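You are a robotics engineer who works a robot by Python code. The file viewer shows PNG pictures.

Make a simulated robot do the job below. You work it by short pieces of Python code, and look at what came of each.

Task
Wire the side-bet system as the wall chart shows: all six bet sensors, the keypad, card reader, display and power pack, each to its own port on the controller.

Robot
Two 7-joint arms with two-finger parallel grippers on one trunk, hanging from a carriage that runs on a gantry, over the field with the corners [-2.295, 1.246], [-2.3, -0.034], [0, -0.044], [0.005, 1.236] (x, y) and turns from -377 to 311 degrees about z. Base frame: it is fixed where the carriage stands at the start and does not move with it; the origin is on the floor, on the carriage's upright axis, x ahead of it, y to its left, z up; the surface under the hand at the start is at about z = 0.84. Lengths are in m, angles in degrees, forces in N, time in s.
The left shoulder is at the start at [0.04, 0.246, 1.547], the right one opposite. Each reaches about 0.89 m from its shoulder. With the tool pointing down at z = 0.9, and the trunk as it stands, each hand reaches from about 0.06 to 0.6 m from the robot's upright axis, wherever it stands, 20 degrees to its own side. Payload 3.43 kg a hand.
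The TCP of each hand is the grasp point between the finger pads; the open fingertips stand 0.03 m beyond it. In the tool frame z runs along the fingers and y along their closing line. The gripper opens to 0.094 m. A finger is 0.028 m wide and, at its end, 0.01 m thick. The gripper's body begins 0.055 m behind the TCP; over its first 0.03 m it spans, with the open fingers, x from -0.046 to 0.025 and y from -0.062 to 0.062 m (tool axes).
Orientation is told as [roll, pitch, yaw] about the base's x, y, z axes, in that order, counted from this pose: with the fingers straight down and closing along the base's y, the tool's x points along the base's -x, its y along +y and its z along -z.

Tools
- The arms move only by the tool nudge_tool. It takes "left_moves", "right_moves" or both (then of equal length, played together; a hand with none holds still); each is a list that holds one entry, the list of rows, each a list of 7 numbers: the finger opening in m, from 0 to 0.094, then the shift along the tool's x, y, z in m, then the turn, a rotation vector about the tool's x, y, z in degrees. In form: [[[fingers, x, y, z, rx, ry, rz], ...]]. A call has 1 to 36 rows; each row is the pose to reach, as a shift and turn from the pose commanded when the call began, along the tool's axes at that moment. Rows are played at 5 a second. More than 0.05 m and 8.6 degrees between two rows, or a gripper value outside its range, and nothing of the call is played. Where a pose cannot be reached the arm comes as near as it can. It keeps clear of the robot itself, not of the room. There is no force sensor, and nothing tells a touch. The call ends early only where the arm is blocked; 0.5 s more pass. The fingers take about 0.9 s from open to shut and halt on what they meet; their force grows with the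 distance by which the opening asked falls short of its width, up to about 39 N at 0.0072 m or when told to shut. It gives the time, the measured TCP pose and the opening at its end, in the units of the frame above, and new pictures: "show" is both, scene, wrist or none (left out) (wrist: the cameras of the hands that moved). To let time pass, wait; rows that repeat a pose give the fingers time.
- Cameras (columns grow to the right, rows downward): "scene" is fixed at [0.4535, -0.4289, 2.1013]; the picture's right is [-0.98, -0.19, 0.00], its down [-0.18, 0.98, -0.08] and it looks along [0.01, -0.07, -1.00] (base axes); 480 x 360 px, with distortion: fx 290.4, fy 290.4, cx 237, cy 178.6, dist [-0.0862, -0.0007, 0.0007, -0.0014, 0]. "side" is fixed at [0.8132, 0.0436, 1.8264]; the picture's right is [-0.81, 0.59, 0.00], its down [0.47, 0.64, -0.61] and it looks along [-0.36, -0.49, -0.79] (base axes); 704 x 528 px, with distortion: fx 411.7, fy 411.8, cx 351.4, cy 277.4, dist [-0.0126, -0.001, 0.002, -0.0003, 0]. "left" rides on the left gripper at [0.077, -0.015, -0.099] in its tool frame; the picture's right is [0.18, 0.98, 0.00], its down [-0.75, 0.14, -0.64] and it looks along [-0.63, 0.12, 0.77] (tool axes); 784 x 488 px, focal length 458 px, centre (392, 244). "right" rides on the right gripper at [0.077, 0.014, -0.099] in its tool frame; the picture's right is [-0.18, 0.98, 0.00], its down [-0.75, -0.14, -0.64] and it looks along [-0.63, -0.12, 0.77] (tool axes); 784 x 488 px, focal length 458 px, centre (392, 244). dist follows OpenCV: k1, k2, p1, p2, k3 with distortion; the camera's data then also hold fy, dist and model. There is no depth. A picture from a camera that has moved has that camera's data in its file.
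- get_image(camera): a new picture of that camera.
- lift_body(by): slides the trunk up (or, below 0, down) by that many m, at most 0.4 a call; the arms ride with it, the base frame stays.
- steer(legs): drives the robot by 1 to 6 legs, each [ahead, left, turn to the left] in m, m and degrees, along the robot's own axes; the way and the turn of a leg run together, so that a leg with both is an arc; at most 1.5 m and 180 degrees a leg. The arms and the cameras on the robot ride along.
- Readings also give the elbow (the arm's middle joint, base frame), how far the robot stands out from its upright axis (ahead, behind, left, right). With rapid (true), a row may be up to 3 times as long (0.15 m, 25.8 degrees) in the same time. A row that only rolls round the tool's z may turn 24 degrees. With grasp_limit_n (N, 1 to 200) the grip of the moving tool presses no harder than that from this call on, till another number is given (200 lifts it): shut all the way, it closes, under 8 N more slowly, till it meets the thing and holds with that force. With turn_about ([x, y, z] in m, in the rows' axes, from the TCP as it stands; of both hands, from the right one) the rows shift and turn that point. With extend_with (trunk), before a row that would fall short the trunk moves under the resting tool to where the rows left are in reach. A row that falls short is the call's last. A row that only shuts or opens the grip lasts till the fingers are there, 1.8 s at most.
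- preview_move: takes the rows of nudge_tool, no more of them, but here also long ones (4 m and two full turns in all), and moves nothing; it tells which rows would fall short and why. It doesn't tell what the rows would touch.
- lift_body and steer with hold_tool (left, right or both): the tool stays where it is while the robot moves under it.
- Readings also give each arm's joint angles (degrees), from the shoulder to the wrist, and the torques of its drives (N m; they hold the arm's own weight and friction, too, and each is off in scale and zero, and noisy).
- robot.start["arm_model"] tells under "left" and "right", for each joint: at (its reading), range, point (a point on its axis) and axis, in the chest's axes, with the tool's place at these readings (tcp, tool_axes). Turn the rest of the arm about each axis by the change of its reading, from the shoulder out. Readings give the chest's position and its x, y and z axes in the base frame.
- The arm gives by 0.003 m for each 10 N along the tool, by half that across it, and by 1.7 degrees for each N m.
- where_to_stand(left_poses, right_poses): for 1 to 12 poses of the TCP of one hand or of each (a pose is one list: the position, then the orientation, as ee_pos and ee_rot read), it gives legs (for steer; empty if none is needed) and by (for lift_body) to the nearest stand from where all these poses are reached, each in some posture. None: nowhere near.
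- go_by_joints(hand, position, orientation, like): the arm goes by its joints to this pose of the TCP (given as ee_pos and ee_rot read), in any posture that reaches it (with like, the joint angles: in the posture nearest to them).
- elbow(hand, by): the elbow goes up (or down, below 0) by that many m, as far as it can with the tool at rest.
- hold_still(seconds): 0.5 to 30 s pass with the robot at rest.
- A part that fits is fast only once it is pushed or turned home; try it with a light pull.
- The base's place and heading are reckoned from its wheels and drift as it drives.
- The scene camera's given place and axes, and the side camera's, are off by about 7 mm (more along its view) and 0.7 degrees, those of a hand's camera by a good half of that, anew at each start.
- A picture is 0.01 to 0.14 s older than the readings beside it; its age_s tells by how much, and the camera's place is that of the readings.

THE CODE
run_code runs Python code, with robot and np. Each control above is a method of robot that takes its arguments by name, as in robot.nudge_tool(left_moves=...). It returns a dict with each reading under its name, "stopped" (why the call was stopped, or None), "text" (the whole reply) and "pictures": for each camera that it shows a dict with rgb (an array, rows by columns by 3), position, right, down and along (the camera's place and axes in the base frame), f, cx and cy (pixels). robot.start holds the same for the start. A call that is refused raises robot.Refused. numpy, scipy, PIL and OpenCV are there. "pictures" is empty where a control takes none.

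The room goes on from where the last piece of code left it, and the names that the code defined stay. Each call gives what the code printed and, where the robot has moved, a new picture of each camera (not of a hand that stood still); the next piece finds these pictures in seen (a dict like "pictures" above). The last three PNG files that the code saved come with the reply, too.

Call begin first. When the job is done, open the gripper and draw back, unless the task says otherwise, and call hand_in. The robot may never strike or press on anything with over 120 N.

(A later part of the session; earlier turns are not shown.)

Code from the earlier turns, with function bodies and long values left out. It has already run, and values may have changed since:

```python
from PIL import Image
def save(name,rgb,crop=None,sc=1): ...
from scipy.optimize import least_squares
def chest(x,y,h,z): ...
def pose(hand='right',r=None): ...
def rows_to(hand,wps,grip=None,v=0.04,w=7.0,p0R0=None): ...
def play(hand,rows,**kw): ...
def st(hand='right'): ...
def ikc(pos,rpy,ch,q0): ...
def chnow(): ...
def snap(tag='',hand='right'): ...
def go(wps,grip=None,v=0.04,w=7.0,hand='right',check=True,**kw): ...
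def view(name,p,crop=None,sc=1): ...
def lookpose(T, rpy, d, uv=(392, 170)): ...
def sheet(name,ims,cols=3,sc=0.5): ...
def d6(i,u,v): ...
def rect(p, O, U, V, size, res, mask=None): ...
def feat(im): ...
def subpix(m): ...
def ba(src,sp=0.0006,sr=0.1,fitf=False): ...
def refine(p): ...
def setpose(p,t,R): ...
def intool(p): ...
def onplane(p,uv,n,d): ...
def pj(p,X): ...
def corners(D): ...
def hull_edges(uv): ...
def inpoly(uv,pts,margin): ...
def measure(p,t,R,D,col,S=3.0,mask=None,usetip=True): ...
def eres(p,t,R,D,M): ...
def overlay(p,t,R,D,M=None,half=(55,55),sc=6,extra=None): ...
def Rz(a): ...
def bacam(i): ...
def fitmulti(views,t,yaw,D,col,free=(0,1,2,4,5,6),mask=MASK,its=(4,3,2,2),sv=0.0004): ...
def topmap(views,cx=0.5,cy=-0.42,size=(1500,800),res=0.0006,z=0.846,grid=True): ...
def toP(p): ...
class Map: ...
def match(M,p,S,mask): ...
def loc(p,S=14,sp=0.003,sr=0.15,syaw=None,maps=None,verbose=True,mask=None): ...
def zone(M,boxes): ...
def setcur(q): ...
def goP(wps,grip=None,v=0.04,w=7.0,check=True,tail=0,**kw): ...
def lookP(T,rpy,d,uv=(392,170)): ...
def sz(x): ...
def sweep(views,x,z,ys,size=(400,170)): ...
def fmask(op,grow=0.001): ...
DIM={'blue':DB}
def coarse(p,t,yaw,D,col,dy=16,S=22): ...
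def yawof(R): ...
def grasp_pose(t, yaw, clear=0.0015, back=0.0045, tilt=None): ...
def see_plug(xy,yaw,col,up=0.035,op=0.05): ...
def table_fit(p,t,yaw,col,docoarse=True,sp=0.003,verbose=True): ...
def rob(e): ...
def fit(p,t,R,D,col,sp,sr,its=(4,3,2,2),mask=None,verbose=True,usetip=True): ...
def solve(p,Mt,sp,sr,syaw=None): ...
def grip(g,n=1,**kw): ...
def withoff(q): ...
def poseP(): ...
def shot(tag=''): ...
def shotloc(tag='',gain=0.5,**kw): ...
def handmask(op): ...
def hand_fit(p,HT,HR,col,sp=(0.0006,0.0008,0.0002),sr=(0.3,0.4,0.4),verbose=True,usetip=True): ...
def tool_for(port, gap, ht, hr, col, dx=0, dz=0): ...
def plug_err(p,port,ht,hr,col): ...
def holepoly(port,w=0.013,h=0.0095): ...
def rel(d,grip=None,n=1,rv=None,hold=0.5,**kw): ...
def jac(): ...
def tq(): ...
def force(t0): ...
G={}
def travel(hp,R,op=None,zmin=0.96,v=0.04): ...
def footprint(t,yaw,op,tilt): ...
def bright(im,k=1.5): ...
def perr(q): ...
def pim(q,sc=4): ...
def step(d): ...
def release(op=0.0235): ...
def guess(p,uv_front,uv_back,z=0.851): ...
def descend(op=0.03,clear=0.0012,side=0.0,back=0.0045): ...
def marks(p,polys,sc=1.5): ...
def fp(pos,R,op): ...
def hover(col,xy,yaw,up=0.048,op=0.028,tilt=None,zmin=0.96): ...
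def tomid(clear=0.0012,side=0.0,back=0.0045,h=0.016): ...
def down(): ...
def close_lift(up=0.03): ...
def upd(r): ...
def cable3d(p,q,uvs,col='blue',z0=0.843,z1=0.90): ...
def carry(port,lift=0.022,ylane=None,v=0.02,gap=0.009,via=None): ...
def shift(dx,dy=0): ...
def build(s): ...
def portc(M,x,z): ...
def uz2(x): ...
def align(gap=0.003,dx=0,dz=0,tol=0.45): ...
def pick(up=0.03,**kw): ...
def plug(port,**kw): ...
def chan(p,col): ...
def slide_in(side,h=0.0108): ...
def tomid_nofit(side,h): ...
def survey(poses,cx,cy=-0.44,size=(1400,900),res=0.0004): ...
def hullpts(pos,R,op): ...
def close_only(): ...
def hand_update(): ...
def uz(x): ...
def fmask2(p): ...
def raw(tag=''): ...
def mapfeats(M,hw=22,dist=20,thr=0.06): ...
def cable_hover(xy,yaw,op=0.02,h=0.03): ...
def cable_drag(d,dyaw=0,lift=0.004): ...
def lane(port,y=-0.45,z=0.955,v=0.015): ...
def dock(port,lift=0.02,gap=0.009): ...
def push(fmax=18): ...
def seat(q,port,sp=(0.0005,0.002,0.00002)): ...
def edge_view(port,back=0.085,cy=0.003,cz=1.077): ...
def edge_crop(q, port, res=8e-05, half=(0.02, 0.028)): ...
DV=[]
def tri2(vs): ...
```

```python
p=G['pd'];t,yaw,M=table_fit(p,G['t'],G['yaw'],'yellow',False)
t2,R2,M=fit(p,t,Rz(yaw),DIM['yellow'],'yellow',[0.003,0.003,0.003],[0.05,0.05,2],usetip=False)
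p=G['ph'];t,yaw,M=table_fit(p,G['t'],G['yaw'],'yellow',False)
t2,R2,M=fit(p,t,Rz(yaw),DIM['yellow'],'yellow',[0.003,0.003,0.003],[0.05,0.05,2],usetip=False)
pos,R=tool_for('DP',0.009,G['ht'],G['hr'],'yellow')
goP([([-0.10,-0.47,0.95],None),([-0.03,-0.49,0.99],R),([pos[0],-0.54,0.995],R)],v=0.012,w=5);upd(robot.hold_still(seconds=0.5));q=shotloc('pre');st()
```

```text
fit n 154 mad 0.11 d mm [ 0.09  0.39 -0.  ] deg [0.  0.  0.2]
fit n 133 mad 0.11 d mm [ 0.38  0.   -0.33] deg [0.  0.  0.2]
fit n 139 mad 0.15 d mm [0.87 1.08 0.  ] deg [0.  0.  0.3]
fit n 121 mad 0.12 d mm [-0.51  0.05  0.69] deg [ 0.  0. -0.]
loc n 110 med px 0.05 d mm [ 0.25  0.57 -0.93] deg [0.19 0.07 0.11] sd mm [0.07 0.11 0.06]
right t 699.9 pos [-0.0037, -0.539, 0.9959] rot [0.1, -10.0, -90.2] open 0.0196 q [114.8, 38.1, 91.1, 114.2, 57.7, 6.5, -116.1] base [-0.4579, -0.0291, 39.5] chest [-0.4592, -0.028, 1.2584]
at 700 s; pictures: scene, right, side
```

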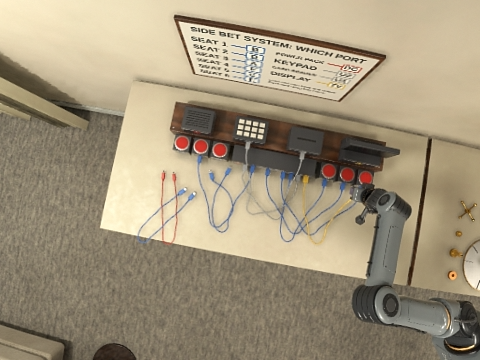

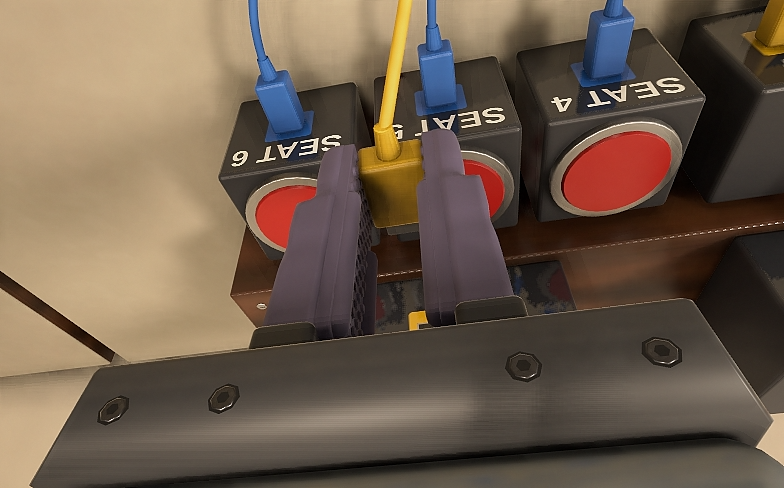

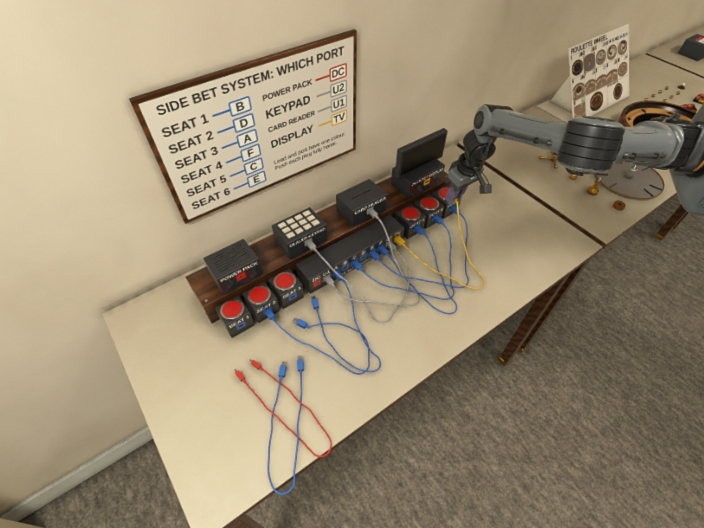

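```python
carry('DP',lift=0.004,v=0.015);align();save('a.png',G['ims'][0],sc=1.5);st()
```

```text
loc n 68 med px 0.06 d mm [-1.57 -0.27 -0.16] deg [-0.15  0.08 -0.11] sd mm [0.05 0.06 0.03]
over [-1.8 21.3  8. ]
loc n 50 med px 0.05 d mm [-0.17  0.06  0.92] deg [-0.07 -0.03  0.05] sd mm [0.05 0.04 0.07]
align [0.69 7.6  0.96] [-0.41  0.1   0.08] True
align [ 0.02  3.55 -0.48] [0.21 0.21 0.05] True
align [0.2  2.58 0.45] [0.19 0.19 0.08] True
align [1.23 2.8  1.37] [0.19 0.2  0.06] True
fit n 51 mad 0.19 d mm [-0.14  0.07 -0.08] deg [-0.   0.3 -0.2]
right t 706.9 pos [-0.0017, -0.6256, 0.9878] rot [0.1, -10.0, -90.0] open 0.0196 q [116.9, 52.0, 87.8, 97.2, 59.4, 9.6, -114.4] base [-0.4579, -0.0291, 39.5] chest [-0.4592, -0.028, 1.2584]
at 707 s; pictures: scene, right, side, a.png
```

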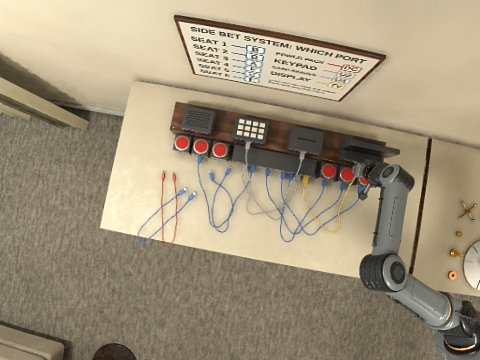

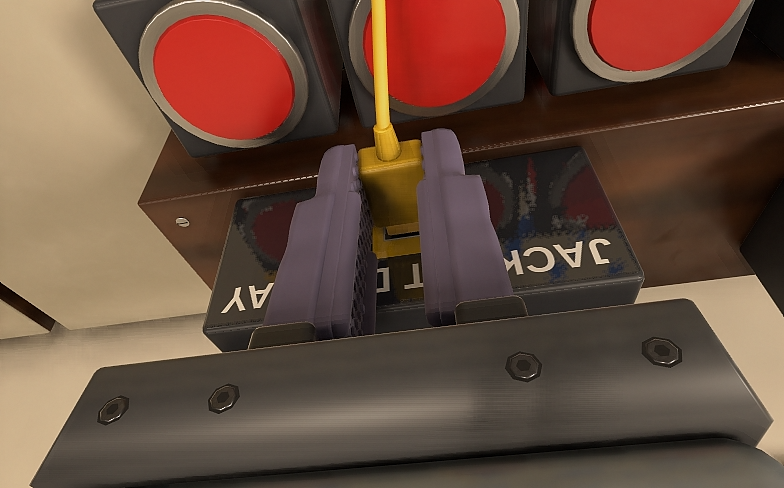

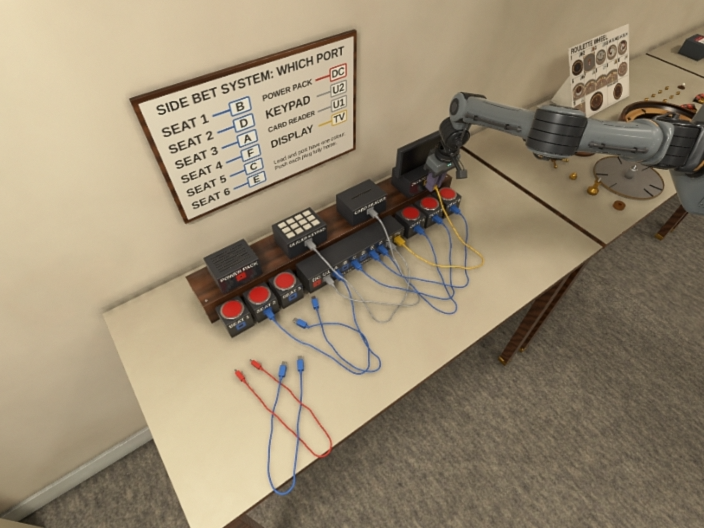

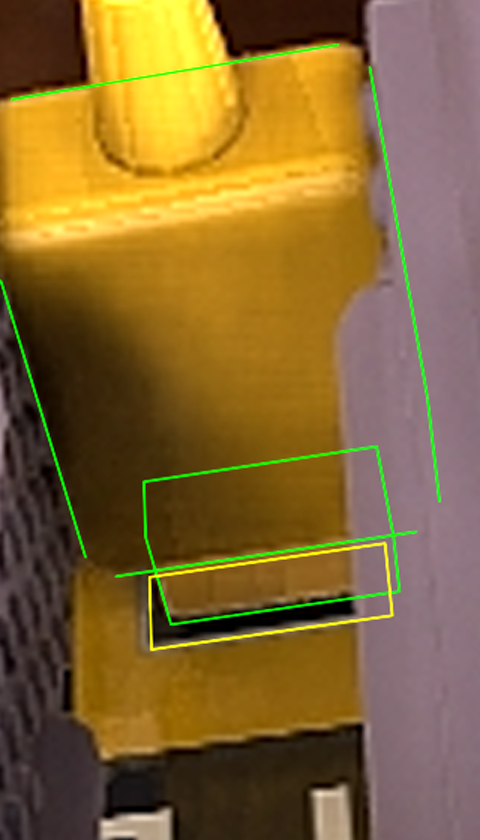

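```python
align()
e=G['e']
if max(abs(e[0]),abs(e[2]))<0.9:
    ok=push();print(ok)
else: print('not aligned')
st()
```

```text
loc n 49 med px 0.05 d mm [-0.27  0.25 -0.37] deg [0.04 0.01 0.02] sd mm [0.05 0.03 0.06]
align [1.23 2.81 1.37] [0.21 0.2  0.06] True
align [-0.14  2.59 -1.22] [0.29 0.21 0.05] True
align [ 0.1   1.66 -0.29] [0.32 0.19 0.09] True
fit n 53 mad 0.20 d mm [-0.16  0.15 -0.09] deg [-0.   0.3 -0. ]
cmd [ 0.  -1.3 -0.1] seen [-0.16  0.23  0.25] [0.2  0.21 0.07] F [ 0.3 -1.5 -2.8] 
cmd [ 0.  -4.3 -0.1] seen [ 0.5  -1.75  0.29] [0.39 0.3  0.02] F [ 2.  -5.2 -4. ] 
cmd [ 0.  -7.3 -0.1] seen [ 0.45 -2.95  0.29] [ 0.8   0.02 -0.02] F [ 0.  -8.4 -5.1] 
cmd [  0.  -10.3  -0.1] seen [ 0.45 -6.38  0.26] [ 0.75 -0.   -0.33] F [ 1.4 -7.7 -4.5] 
cmd [  0.  -13.3  -0.1] seen [ 0.45 -7.62  0.19] [ 1.06  0.1  -0.34] F [  2.9 -11.9  -6.2] 
cmd [  0.  -16.3  -0.1] seen [ 0.46 -7.64  0.18] [ 1.44  0.1  -0.25] F [  3.1 -16.6  -5.3] 
True
right t 716.5 pos [-0.0026, -0.6373, 0.9878] rot [0.2, -8.9, -90.4] open 0.0196 q [119.8, 54.5, 85.7, 93.8, 59.8, 11.8, -114.0] base [-0.4579, -0.029, 39.5] chest [-0.4608, -0.0266, 1.2558]
at 717 s; pictures: scene, right, side, b.png
```

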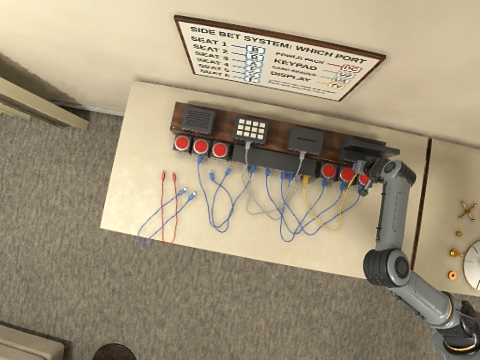

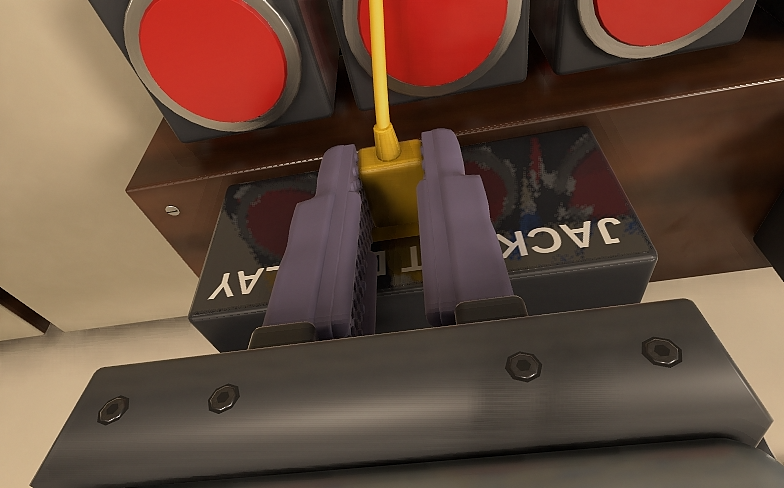

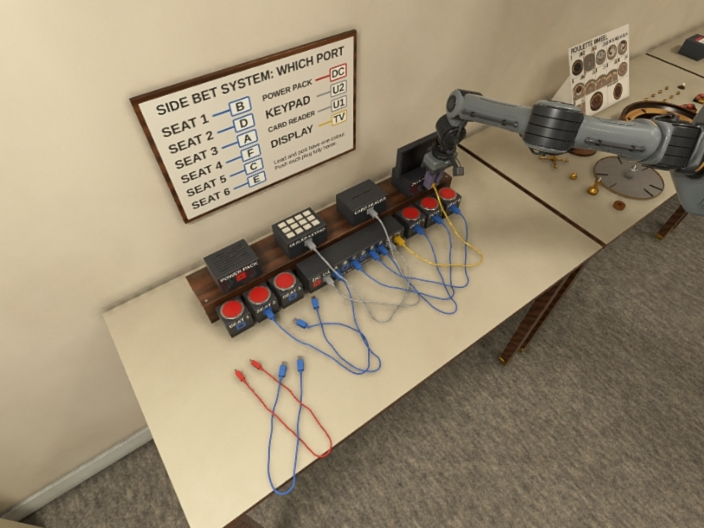

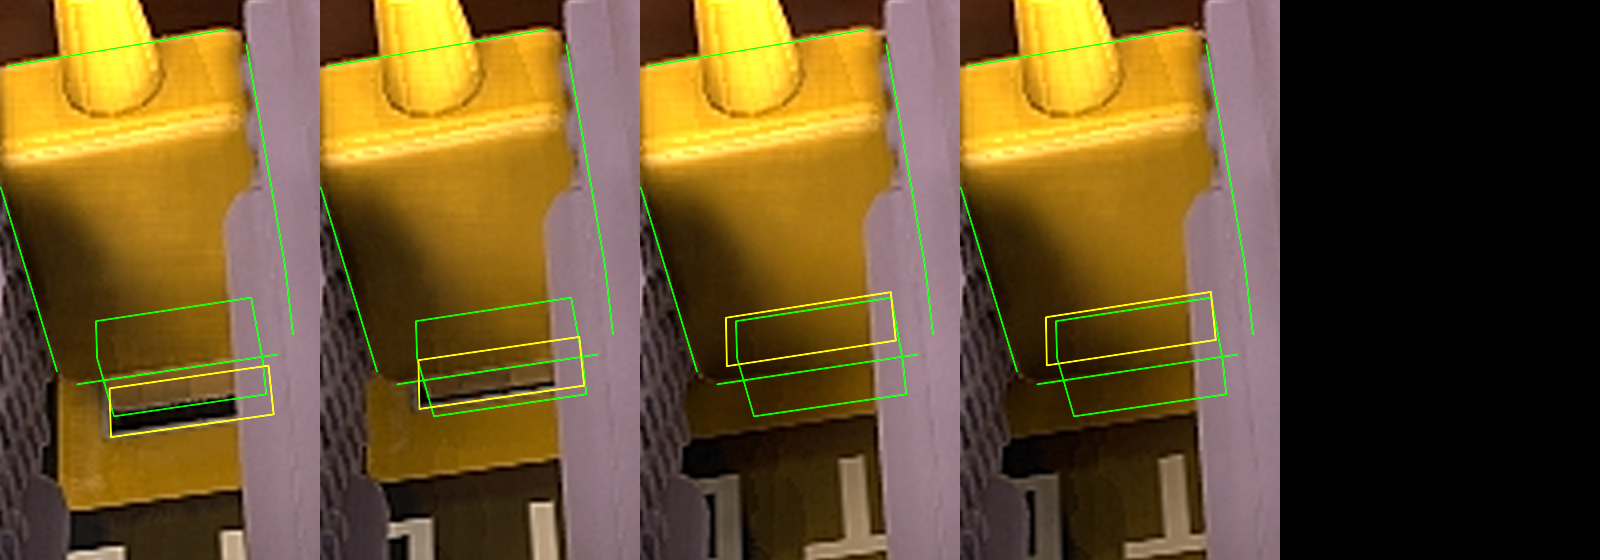

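```python
print(release(op=0.03))
goP([([0.0,-0.60,1.06],None),([0.02,-0.52,1.08],[0,-15,-90])],grip=0.06,tail=1);upd(robot.hold_still(seconds=0.5));q=shotloc('chk');print(seat(q,'DP')[:2]);st()
```

```text
cmd [ 0.  -5.3 -0.1] seen [ 0.43 -7.61  0.34] [ 0.13 -0.19 -0.19] F [-2.   4.7  3.1] 
cmd [ 0.  -7.3 -0.1] seen [ 0.43 -7.61  0.32] [ 0.26 -0.16 -0.18] F [-1.7  2.2  2. ] 
loc n 67 med px 0.05 d mm [ 0.25 -0.24 -0.81] deg [ 0.03  0.02 -0.01] sd mm [0.06 0.08 0.06]
True
loc n 321 med px 0.07 d mm [ 0.31 -1.3   0.52] deg [ 0.12 -0.01 -0.04] sd mm [0.06 0.09 0.06]
(array([ 0.2095,  0.1534, -0.0002]), 65)
right t 724.0 pos [0.0144, -0.5169, 1.0809] rot [0.1, -15.4, -90.2] open 0.0599 q [113.4, 26.3, 79.9, 118.5, 64.2, 12.3, -112.7] base [-0.4579, -0.0291, 39.5] chest [-0.4596, -0.0284, 1.2572]
at 724 s; pictures: scene, right, side, c.png
```

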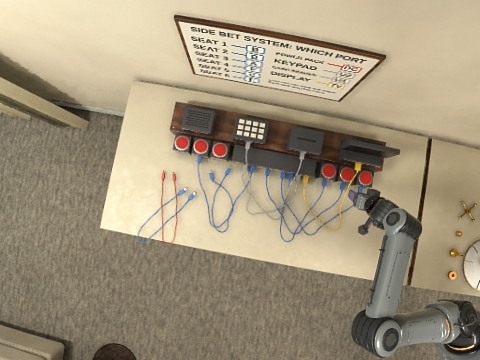

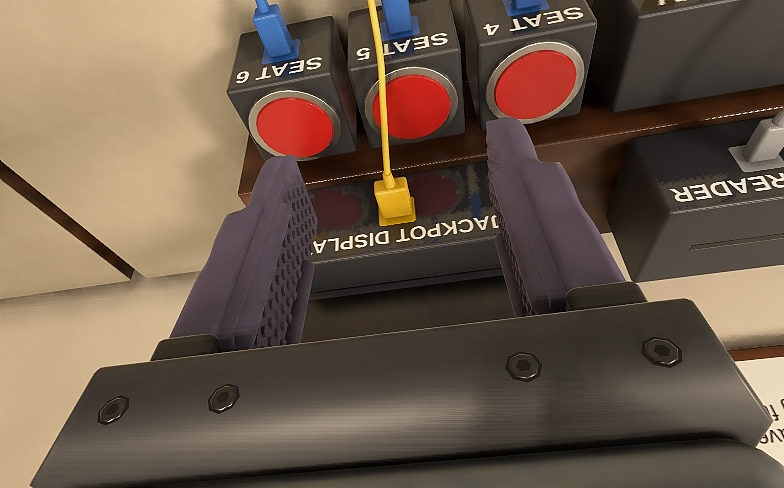

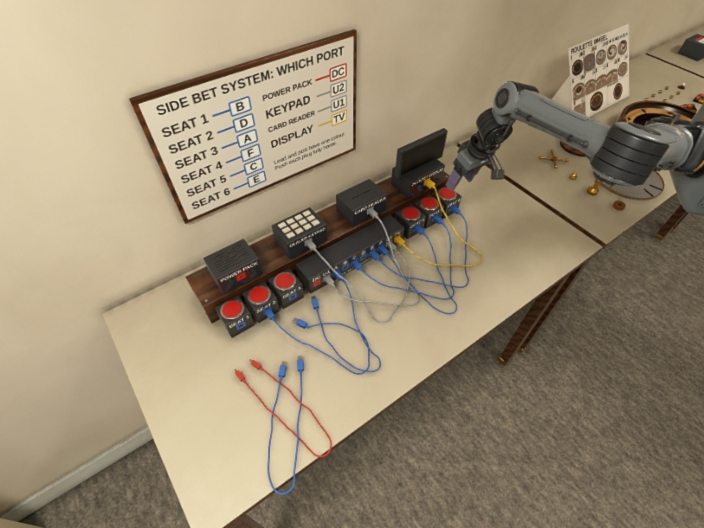

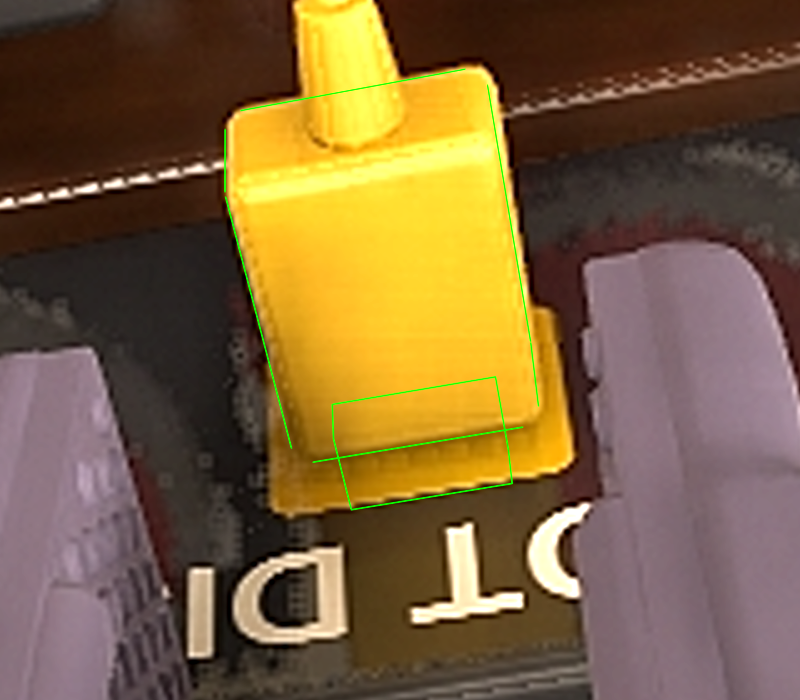

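```python
goP([([0.02,-0.47,1.05],[0,-20,-90])],grip=0.094)
shift(0.36);q=shotloc('post-steer',S=40,sp=0.006,syaw=0.5,gain=1.0);q=shotloc('again')
Vs=survey([([0.40,-0.43,1.08],[0,10,-90]),([0.50,-0.45,1.08],[0,10,-90]),([0.58,-0.45,1.08],[0,10,-90]),([0.55,-0.33,1.10],[0,12,-90])],cx=0.52,cy=-0.42)
st()
```

```text
right t 728.1 pos [0.3767, -0.4687, 1.0504] rot [0.5, -19.9, -90.4] open 0.0938 q [106.7, 16.6, 87.3, 126.5, 59.5, 5.4, -107.7] base [-0.1002, -0.0268, 39.5] chest [-0.1012, -0.0254, 1.2582]
loc n 445 med px 0.12 d mm [-2.85 -0.66 -0.45] deg [-0.09 -0.26  0.21] sd mm [0.03 0.04 0.05]
loc n 444 med px 0.12 d mm [-0.01  0.01 -0.01] deg [-0. -0.  0.] sd mm [0.03 0.04 0.05]
right t 736.2 pos [0.5506, -0.3336, 1.0988] rot [-0.1, 12.2, -90.2] open 0.0938 q [135.5, 24.5, 104.1, 93.2, 66.3, 36.8, -77.1] base [-0.1002, -0.0267, 39.5] chest [-0.1012, -0.0258, 1.2575]
at 736 s; pictures: scene, right, left, side, a.png
```

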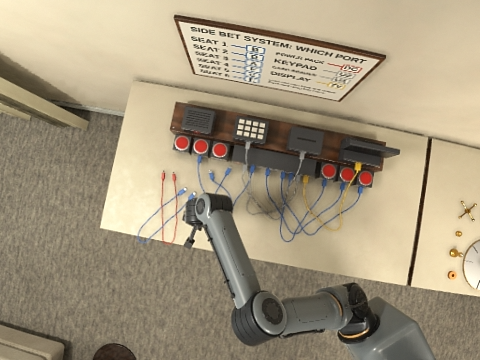

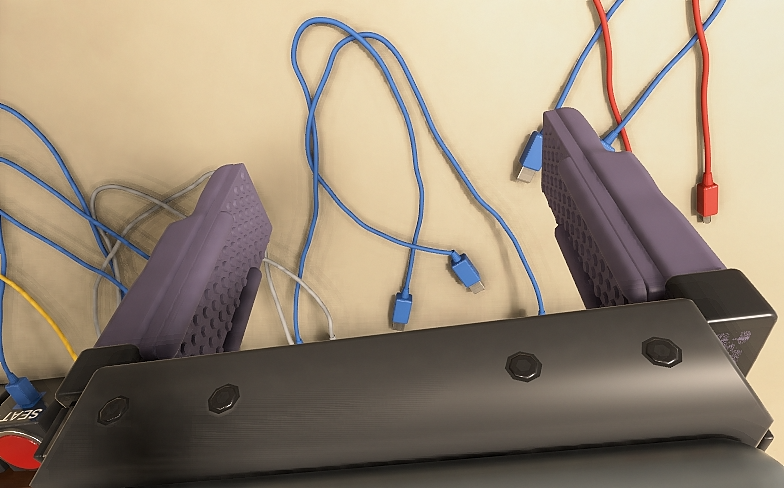

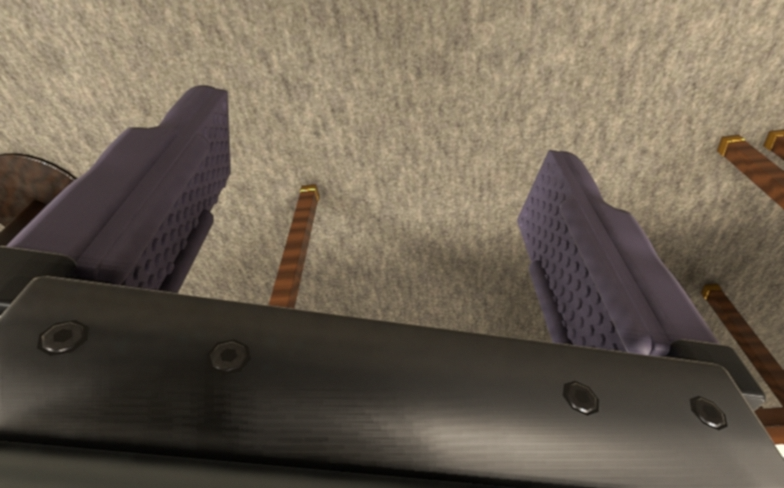

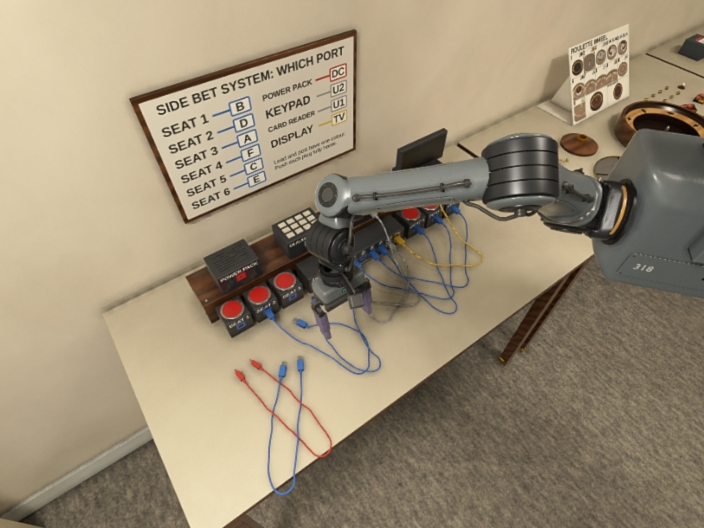

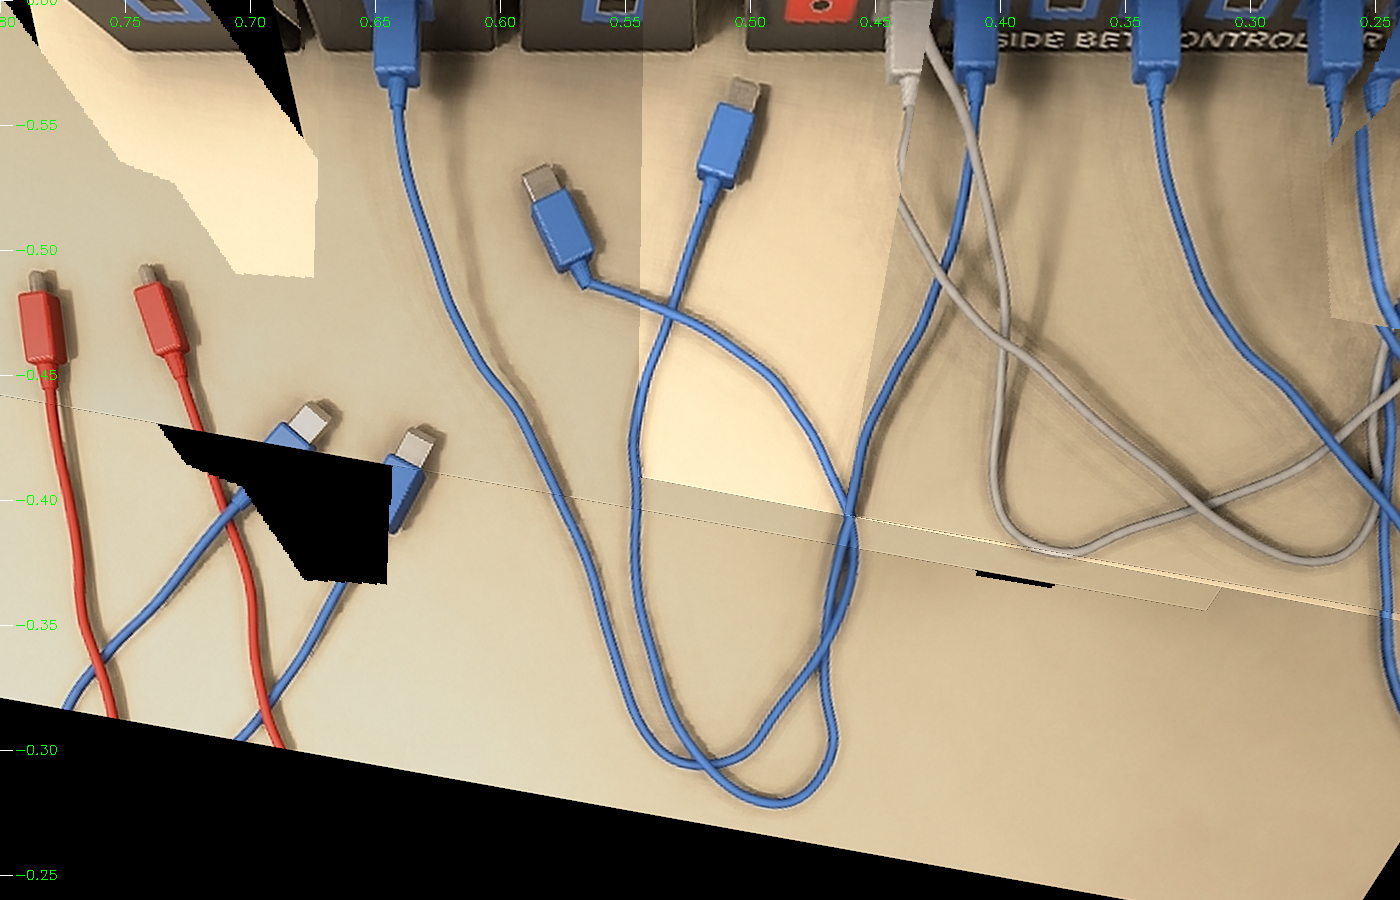

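```python
xy,yw=guess(Vs[-1],(473,280),(459,258));print(xy,yw)
hover('blue',(0.580,-0.519),-63,op=0.028,zmin=1.0,up=0.04)
a0=np.array(Image.open('a.png'))
tomid()
Image.fromarray(a0).save('b.png');st()
```

```text
[ 0.5813 -0.5163] -68.14606833251668
loc n 44 med px 0.06 d mm [-0.84 -0.43  0.27] deg [-0.03  0.1  -0.01] sd mm [0.12 0.16 0.16]
fit n 136 mad 0.15 d mm [0.43 0.61 0.  ] deg [ 0.  -0.   1.9]
plug [ 0.581  -0.5186  0.849 ] -65.1
fit n 150 mad 0.17 d mm [ 0.1   0.06 -0.  ] deg [-0. -0. -0.]
plug moved [ 0.1 -0.1 -0. ] -0.0
right t 741.4 pos [0.5715, -0.5022, 0.8873] rot [-0.1, -10.0, -65.3] open 0.0279 q [101.7, 43.2, 118.6, 74.3, 46.4, 14.7, -108.6] base [-0.1002, -0.0268, 39.5] chest [-0.1016, -0.0257, 1.2558]
at 741 s; pictures: scene, right, side, a.png, b.png
```

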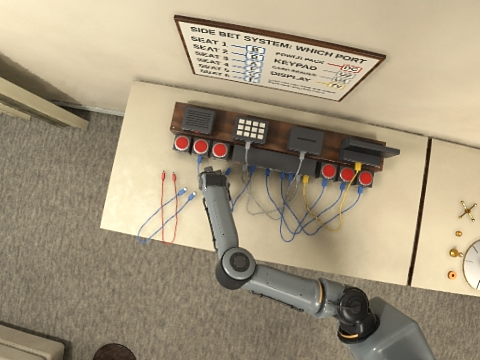

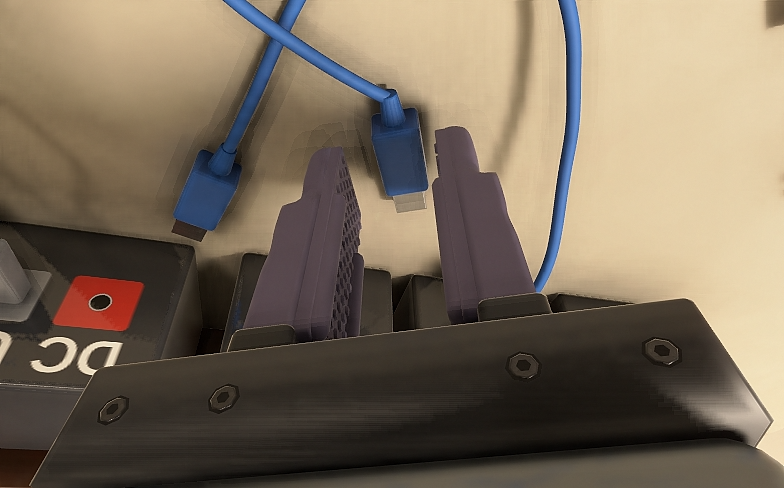

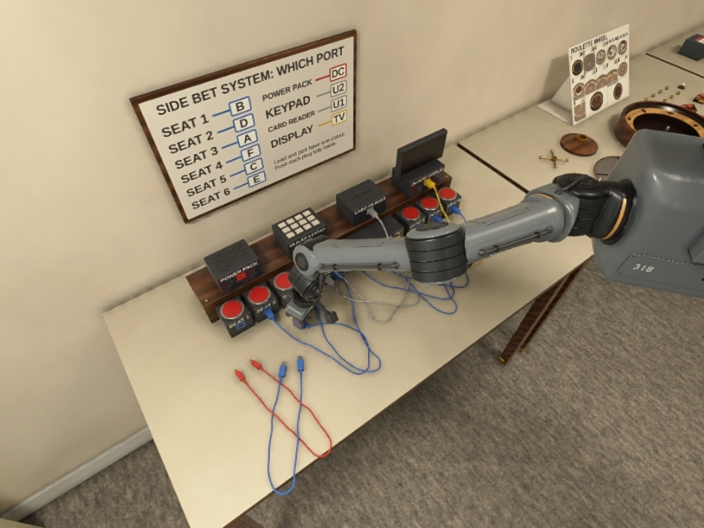

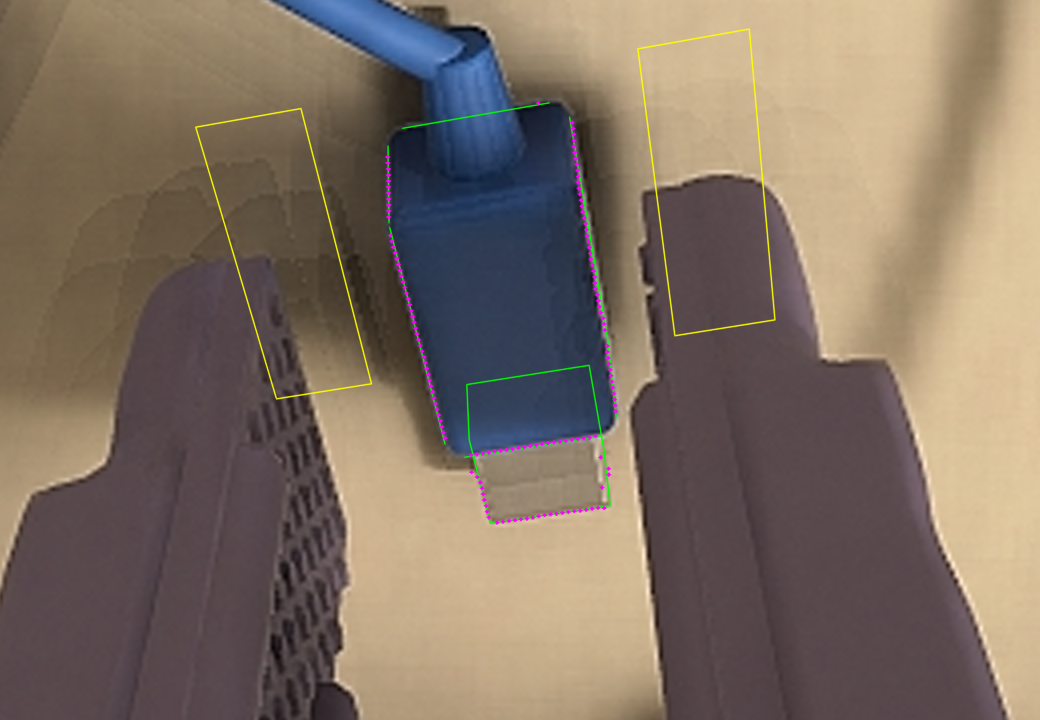

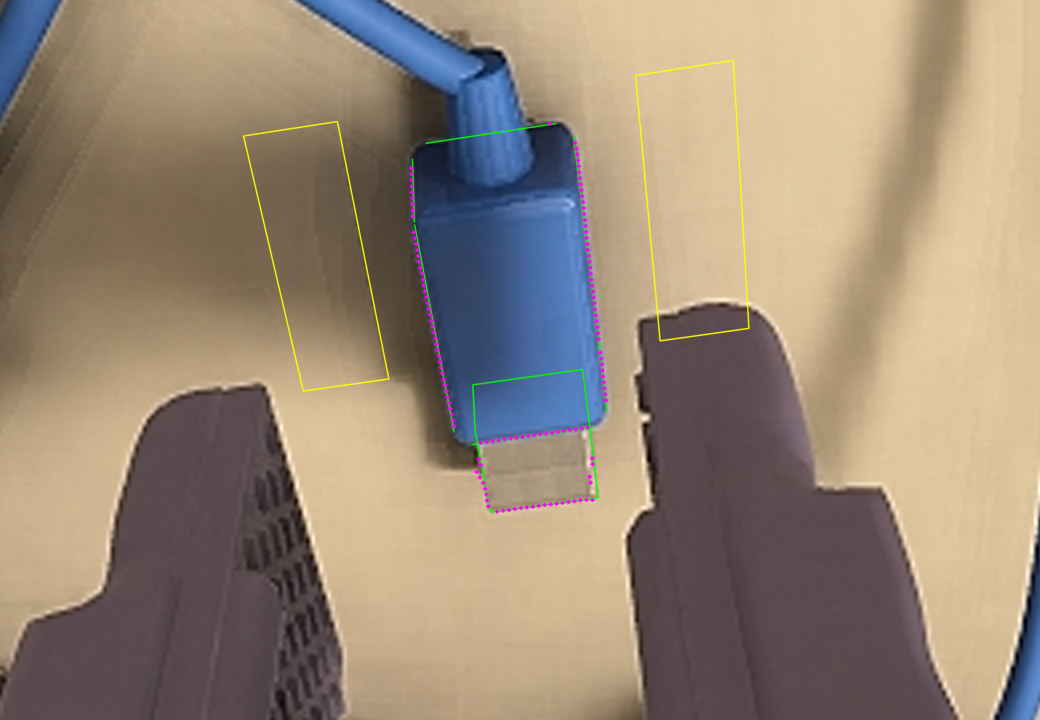

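```python
down();close_only();rel([0,0.003,0.03],n=3);hand_update()
pos,R=tool_for('D',0.009,G['ht'],G['hr'],'blue')
goP([([0.56,-0.47,0.95],None),([0.52,-0.44,0.955],R),([0.42,-0.43,0.96],R)],v=0.012,w=5);upd(robot.hold_still(seconds=0.5));q=shotloc('lane');st()
s=robot.get_image(camera='side')['pictures']['side']['rgb'];save('b.png',s,crop=(200,180,500,420),sc=4)
```

```text
fit n 152 mad 0.19 d mm [-0.1   0.28 -0.  ] deg [-0. -0.  0.]
correcting [ 0.1 -0.5 -1.2]
fit n 155 mad 0.18 d mm [-0.1   0.04 -0.  ] deg [-0.  -0.  -0.1]
down: off by mm [0.04 0.4  0.13] plug moved [ 0.2  0.3 -0. ] -0.0 True
opening 0.0148
loc n 37 med px 0.06 d mm [0.3  0.62 0.  ] deg [-0.01  0.02 -0.05] sd mm [0.14 0.27 0.18]
fit n 74 mad 0.20 d mm [ 0.19 -0.04  0.05] deg [-0.  -0.1 -0. ]
in hand [-0.0186 -0.0006  0.0274] pitch 10.14
loc n 116 med px 0.06 d mm [ 1.86 -1.84 -0.91] deg [0.15 0.08 0.  ] sd mm [0.07 0.08 0.16]
right t 752.9 pos [0.4219, -0.4301, 0.9571] rot [0.0, -9.8, -90.3] open 0.0148 q [113.7, 23.6, 106.9, 116.9, 47.1, 6.2, -100.8] base [-0.1002, -0.0268, 39.5] chest [-0.1012, -0.0264, 1.2579]
at 753 s; pictures: scene, right, side, a.png, b.png
```

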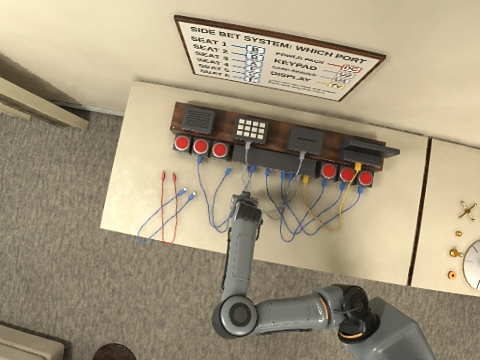

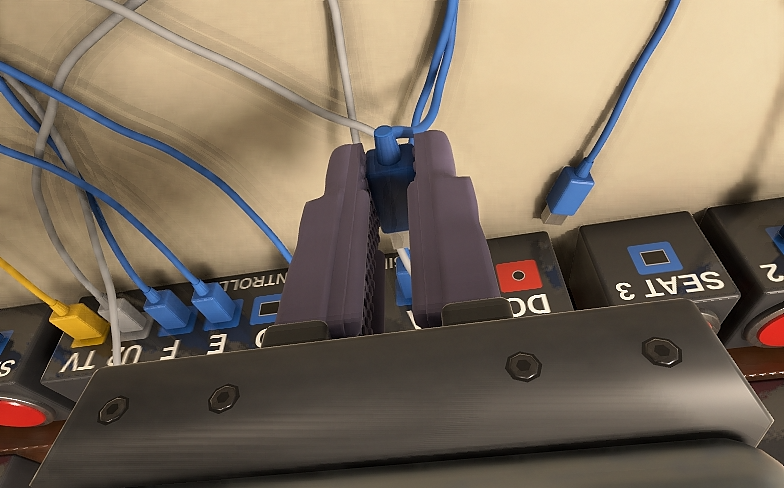

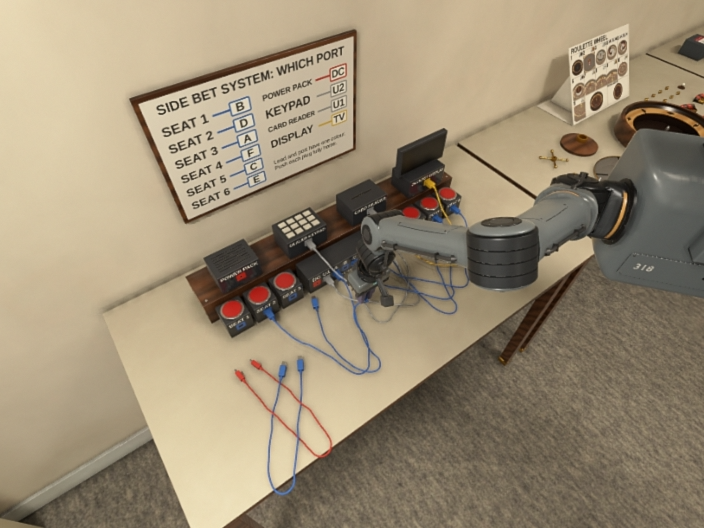

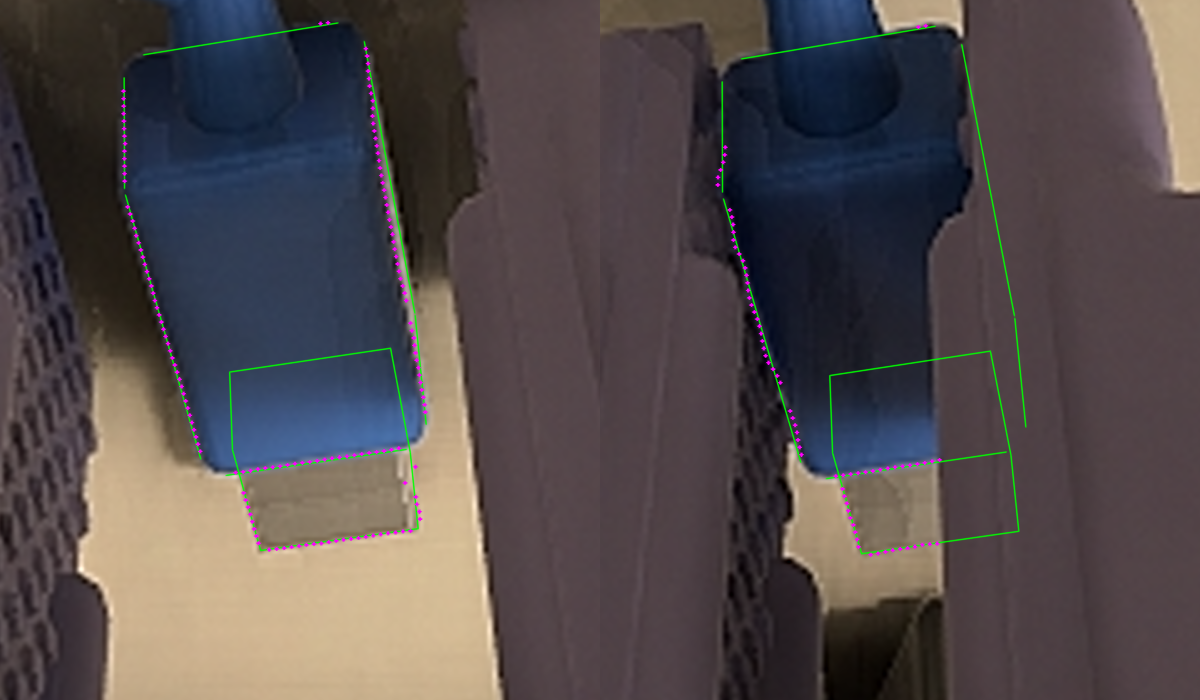

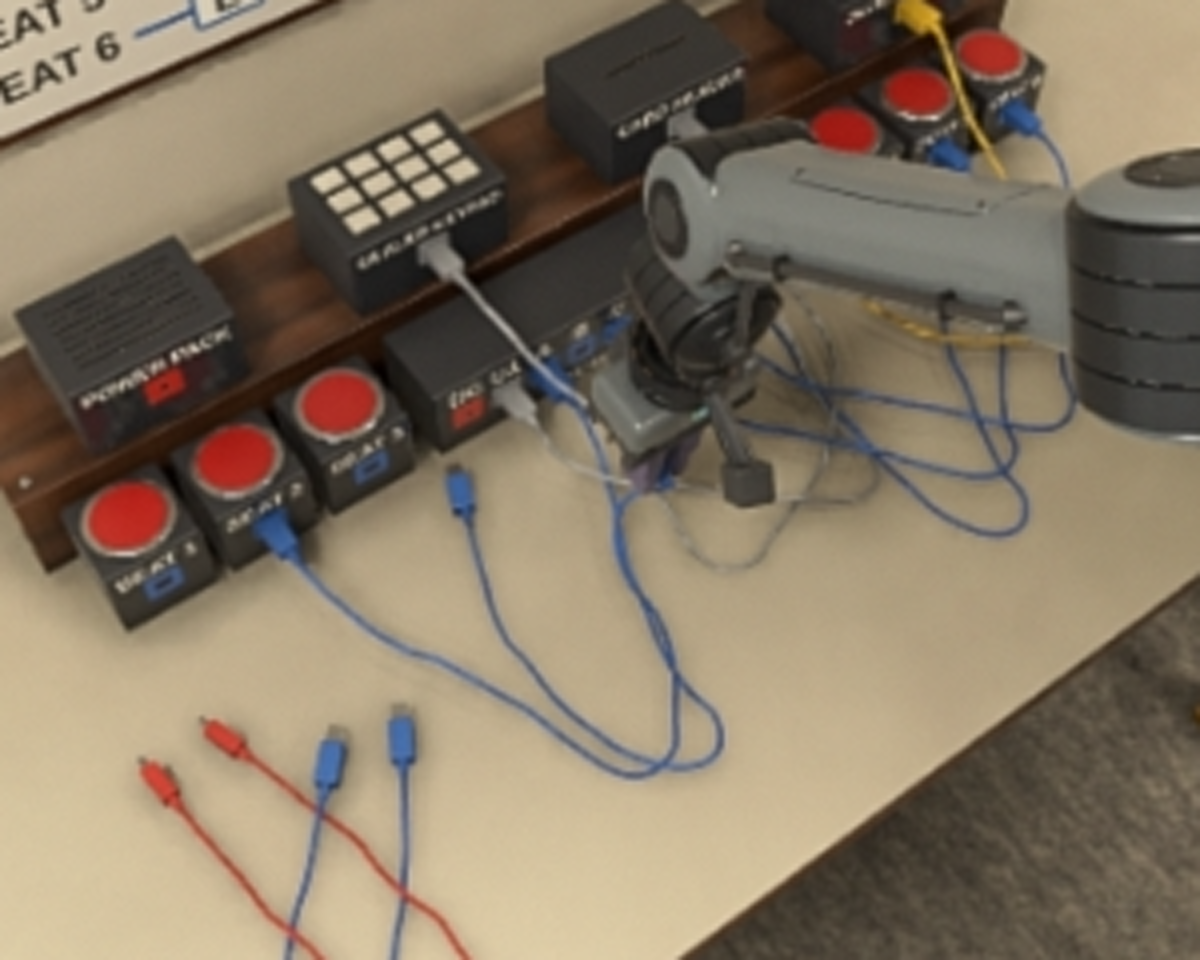

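```python
goP([([0.345,-0.45,0.955],R),([pos[0],-0.48,0.95],R),([pos[0],-0.515,0.935],R)],v=0.01,w=5);upd(robot.hold_still(seconds=0.5));q=shotloc('lane');st()
s=robot.get_image(camera='side')['pictures']['side']['rgb'];save('b.png',s,crop=(200,180,500,420),sc=4)
```

```text
loc n 123 med px 0.08 d mm [ 0.91 -1.05 -0.35] deg [ 0.19 -0.   -0.12] sd mm [0.04 0.04 0.05]
right t 757.1 pos [0.3119, -0.5158, 0.9346] rot [0.0, -9.8, -90.3] open 0.0148 q [112.6, 41.8, 100.7, 120.0, 51.0, -3.0, -120.8] base [-0.1002, -0.0268, 39.5] chest [-0.1022, -0.0262, 1.2579]
at 757 s; pictures: scene, right, side, b.png
```

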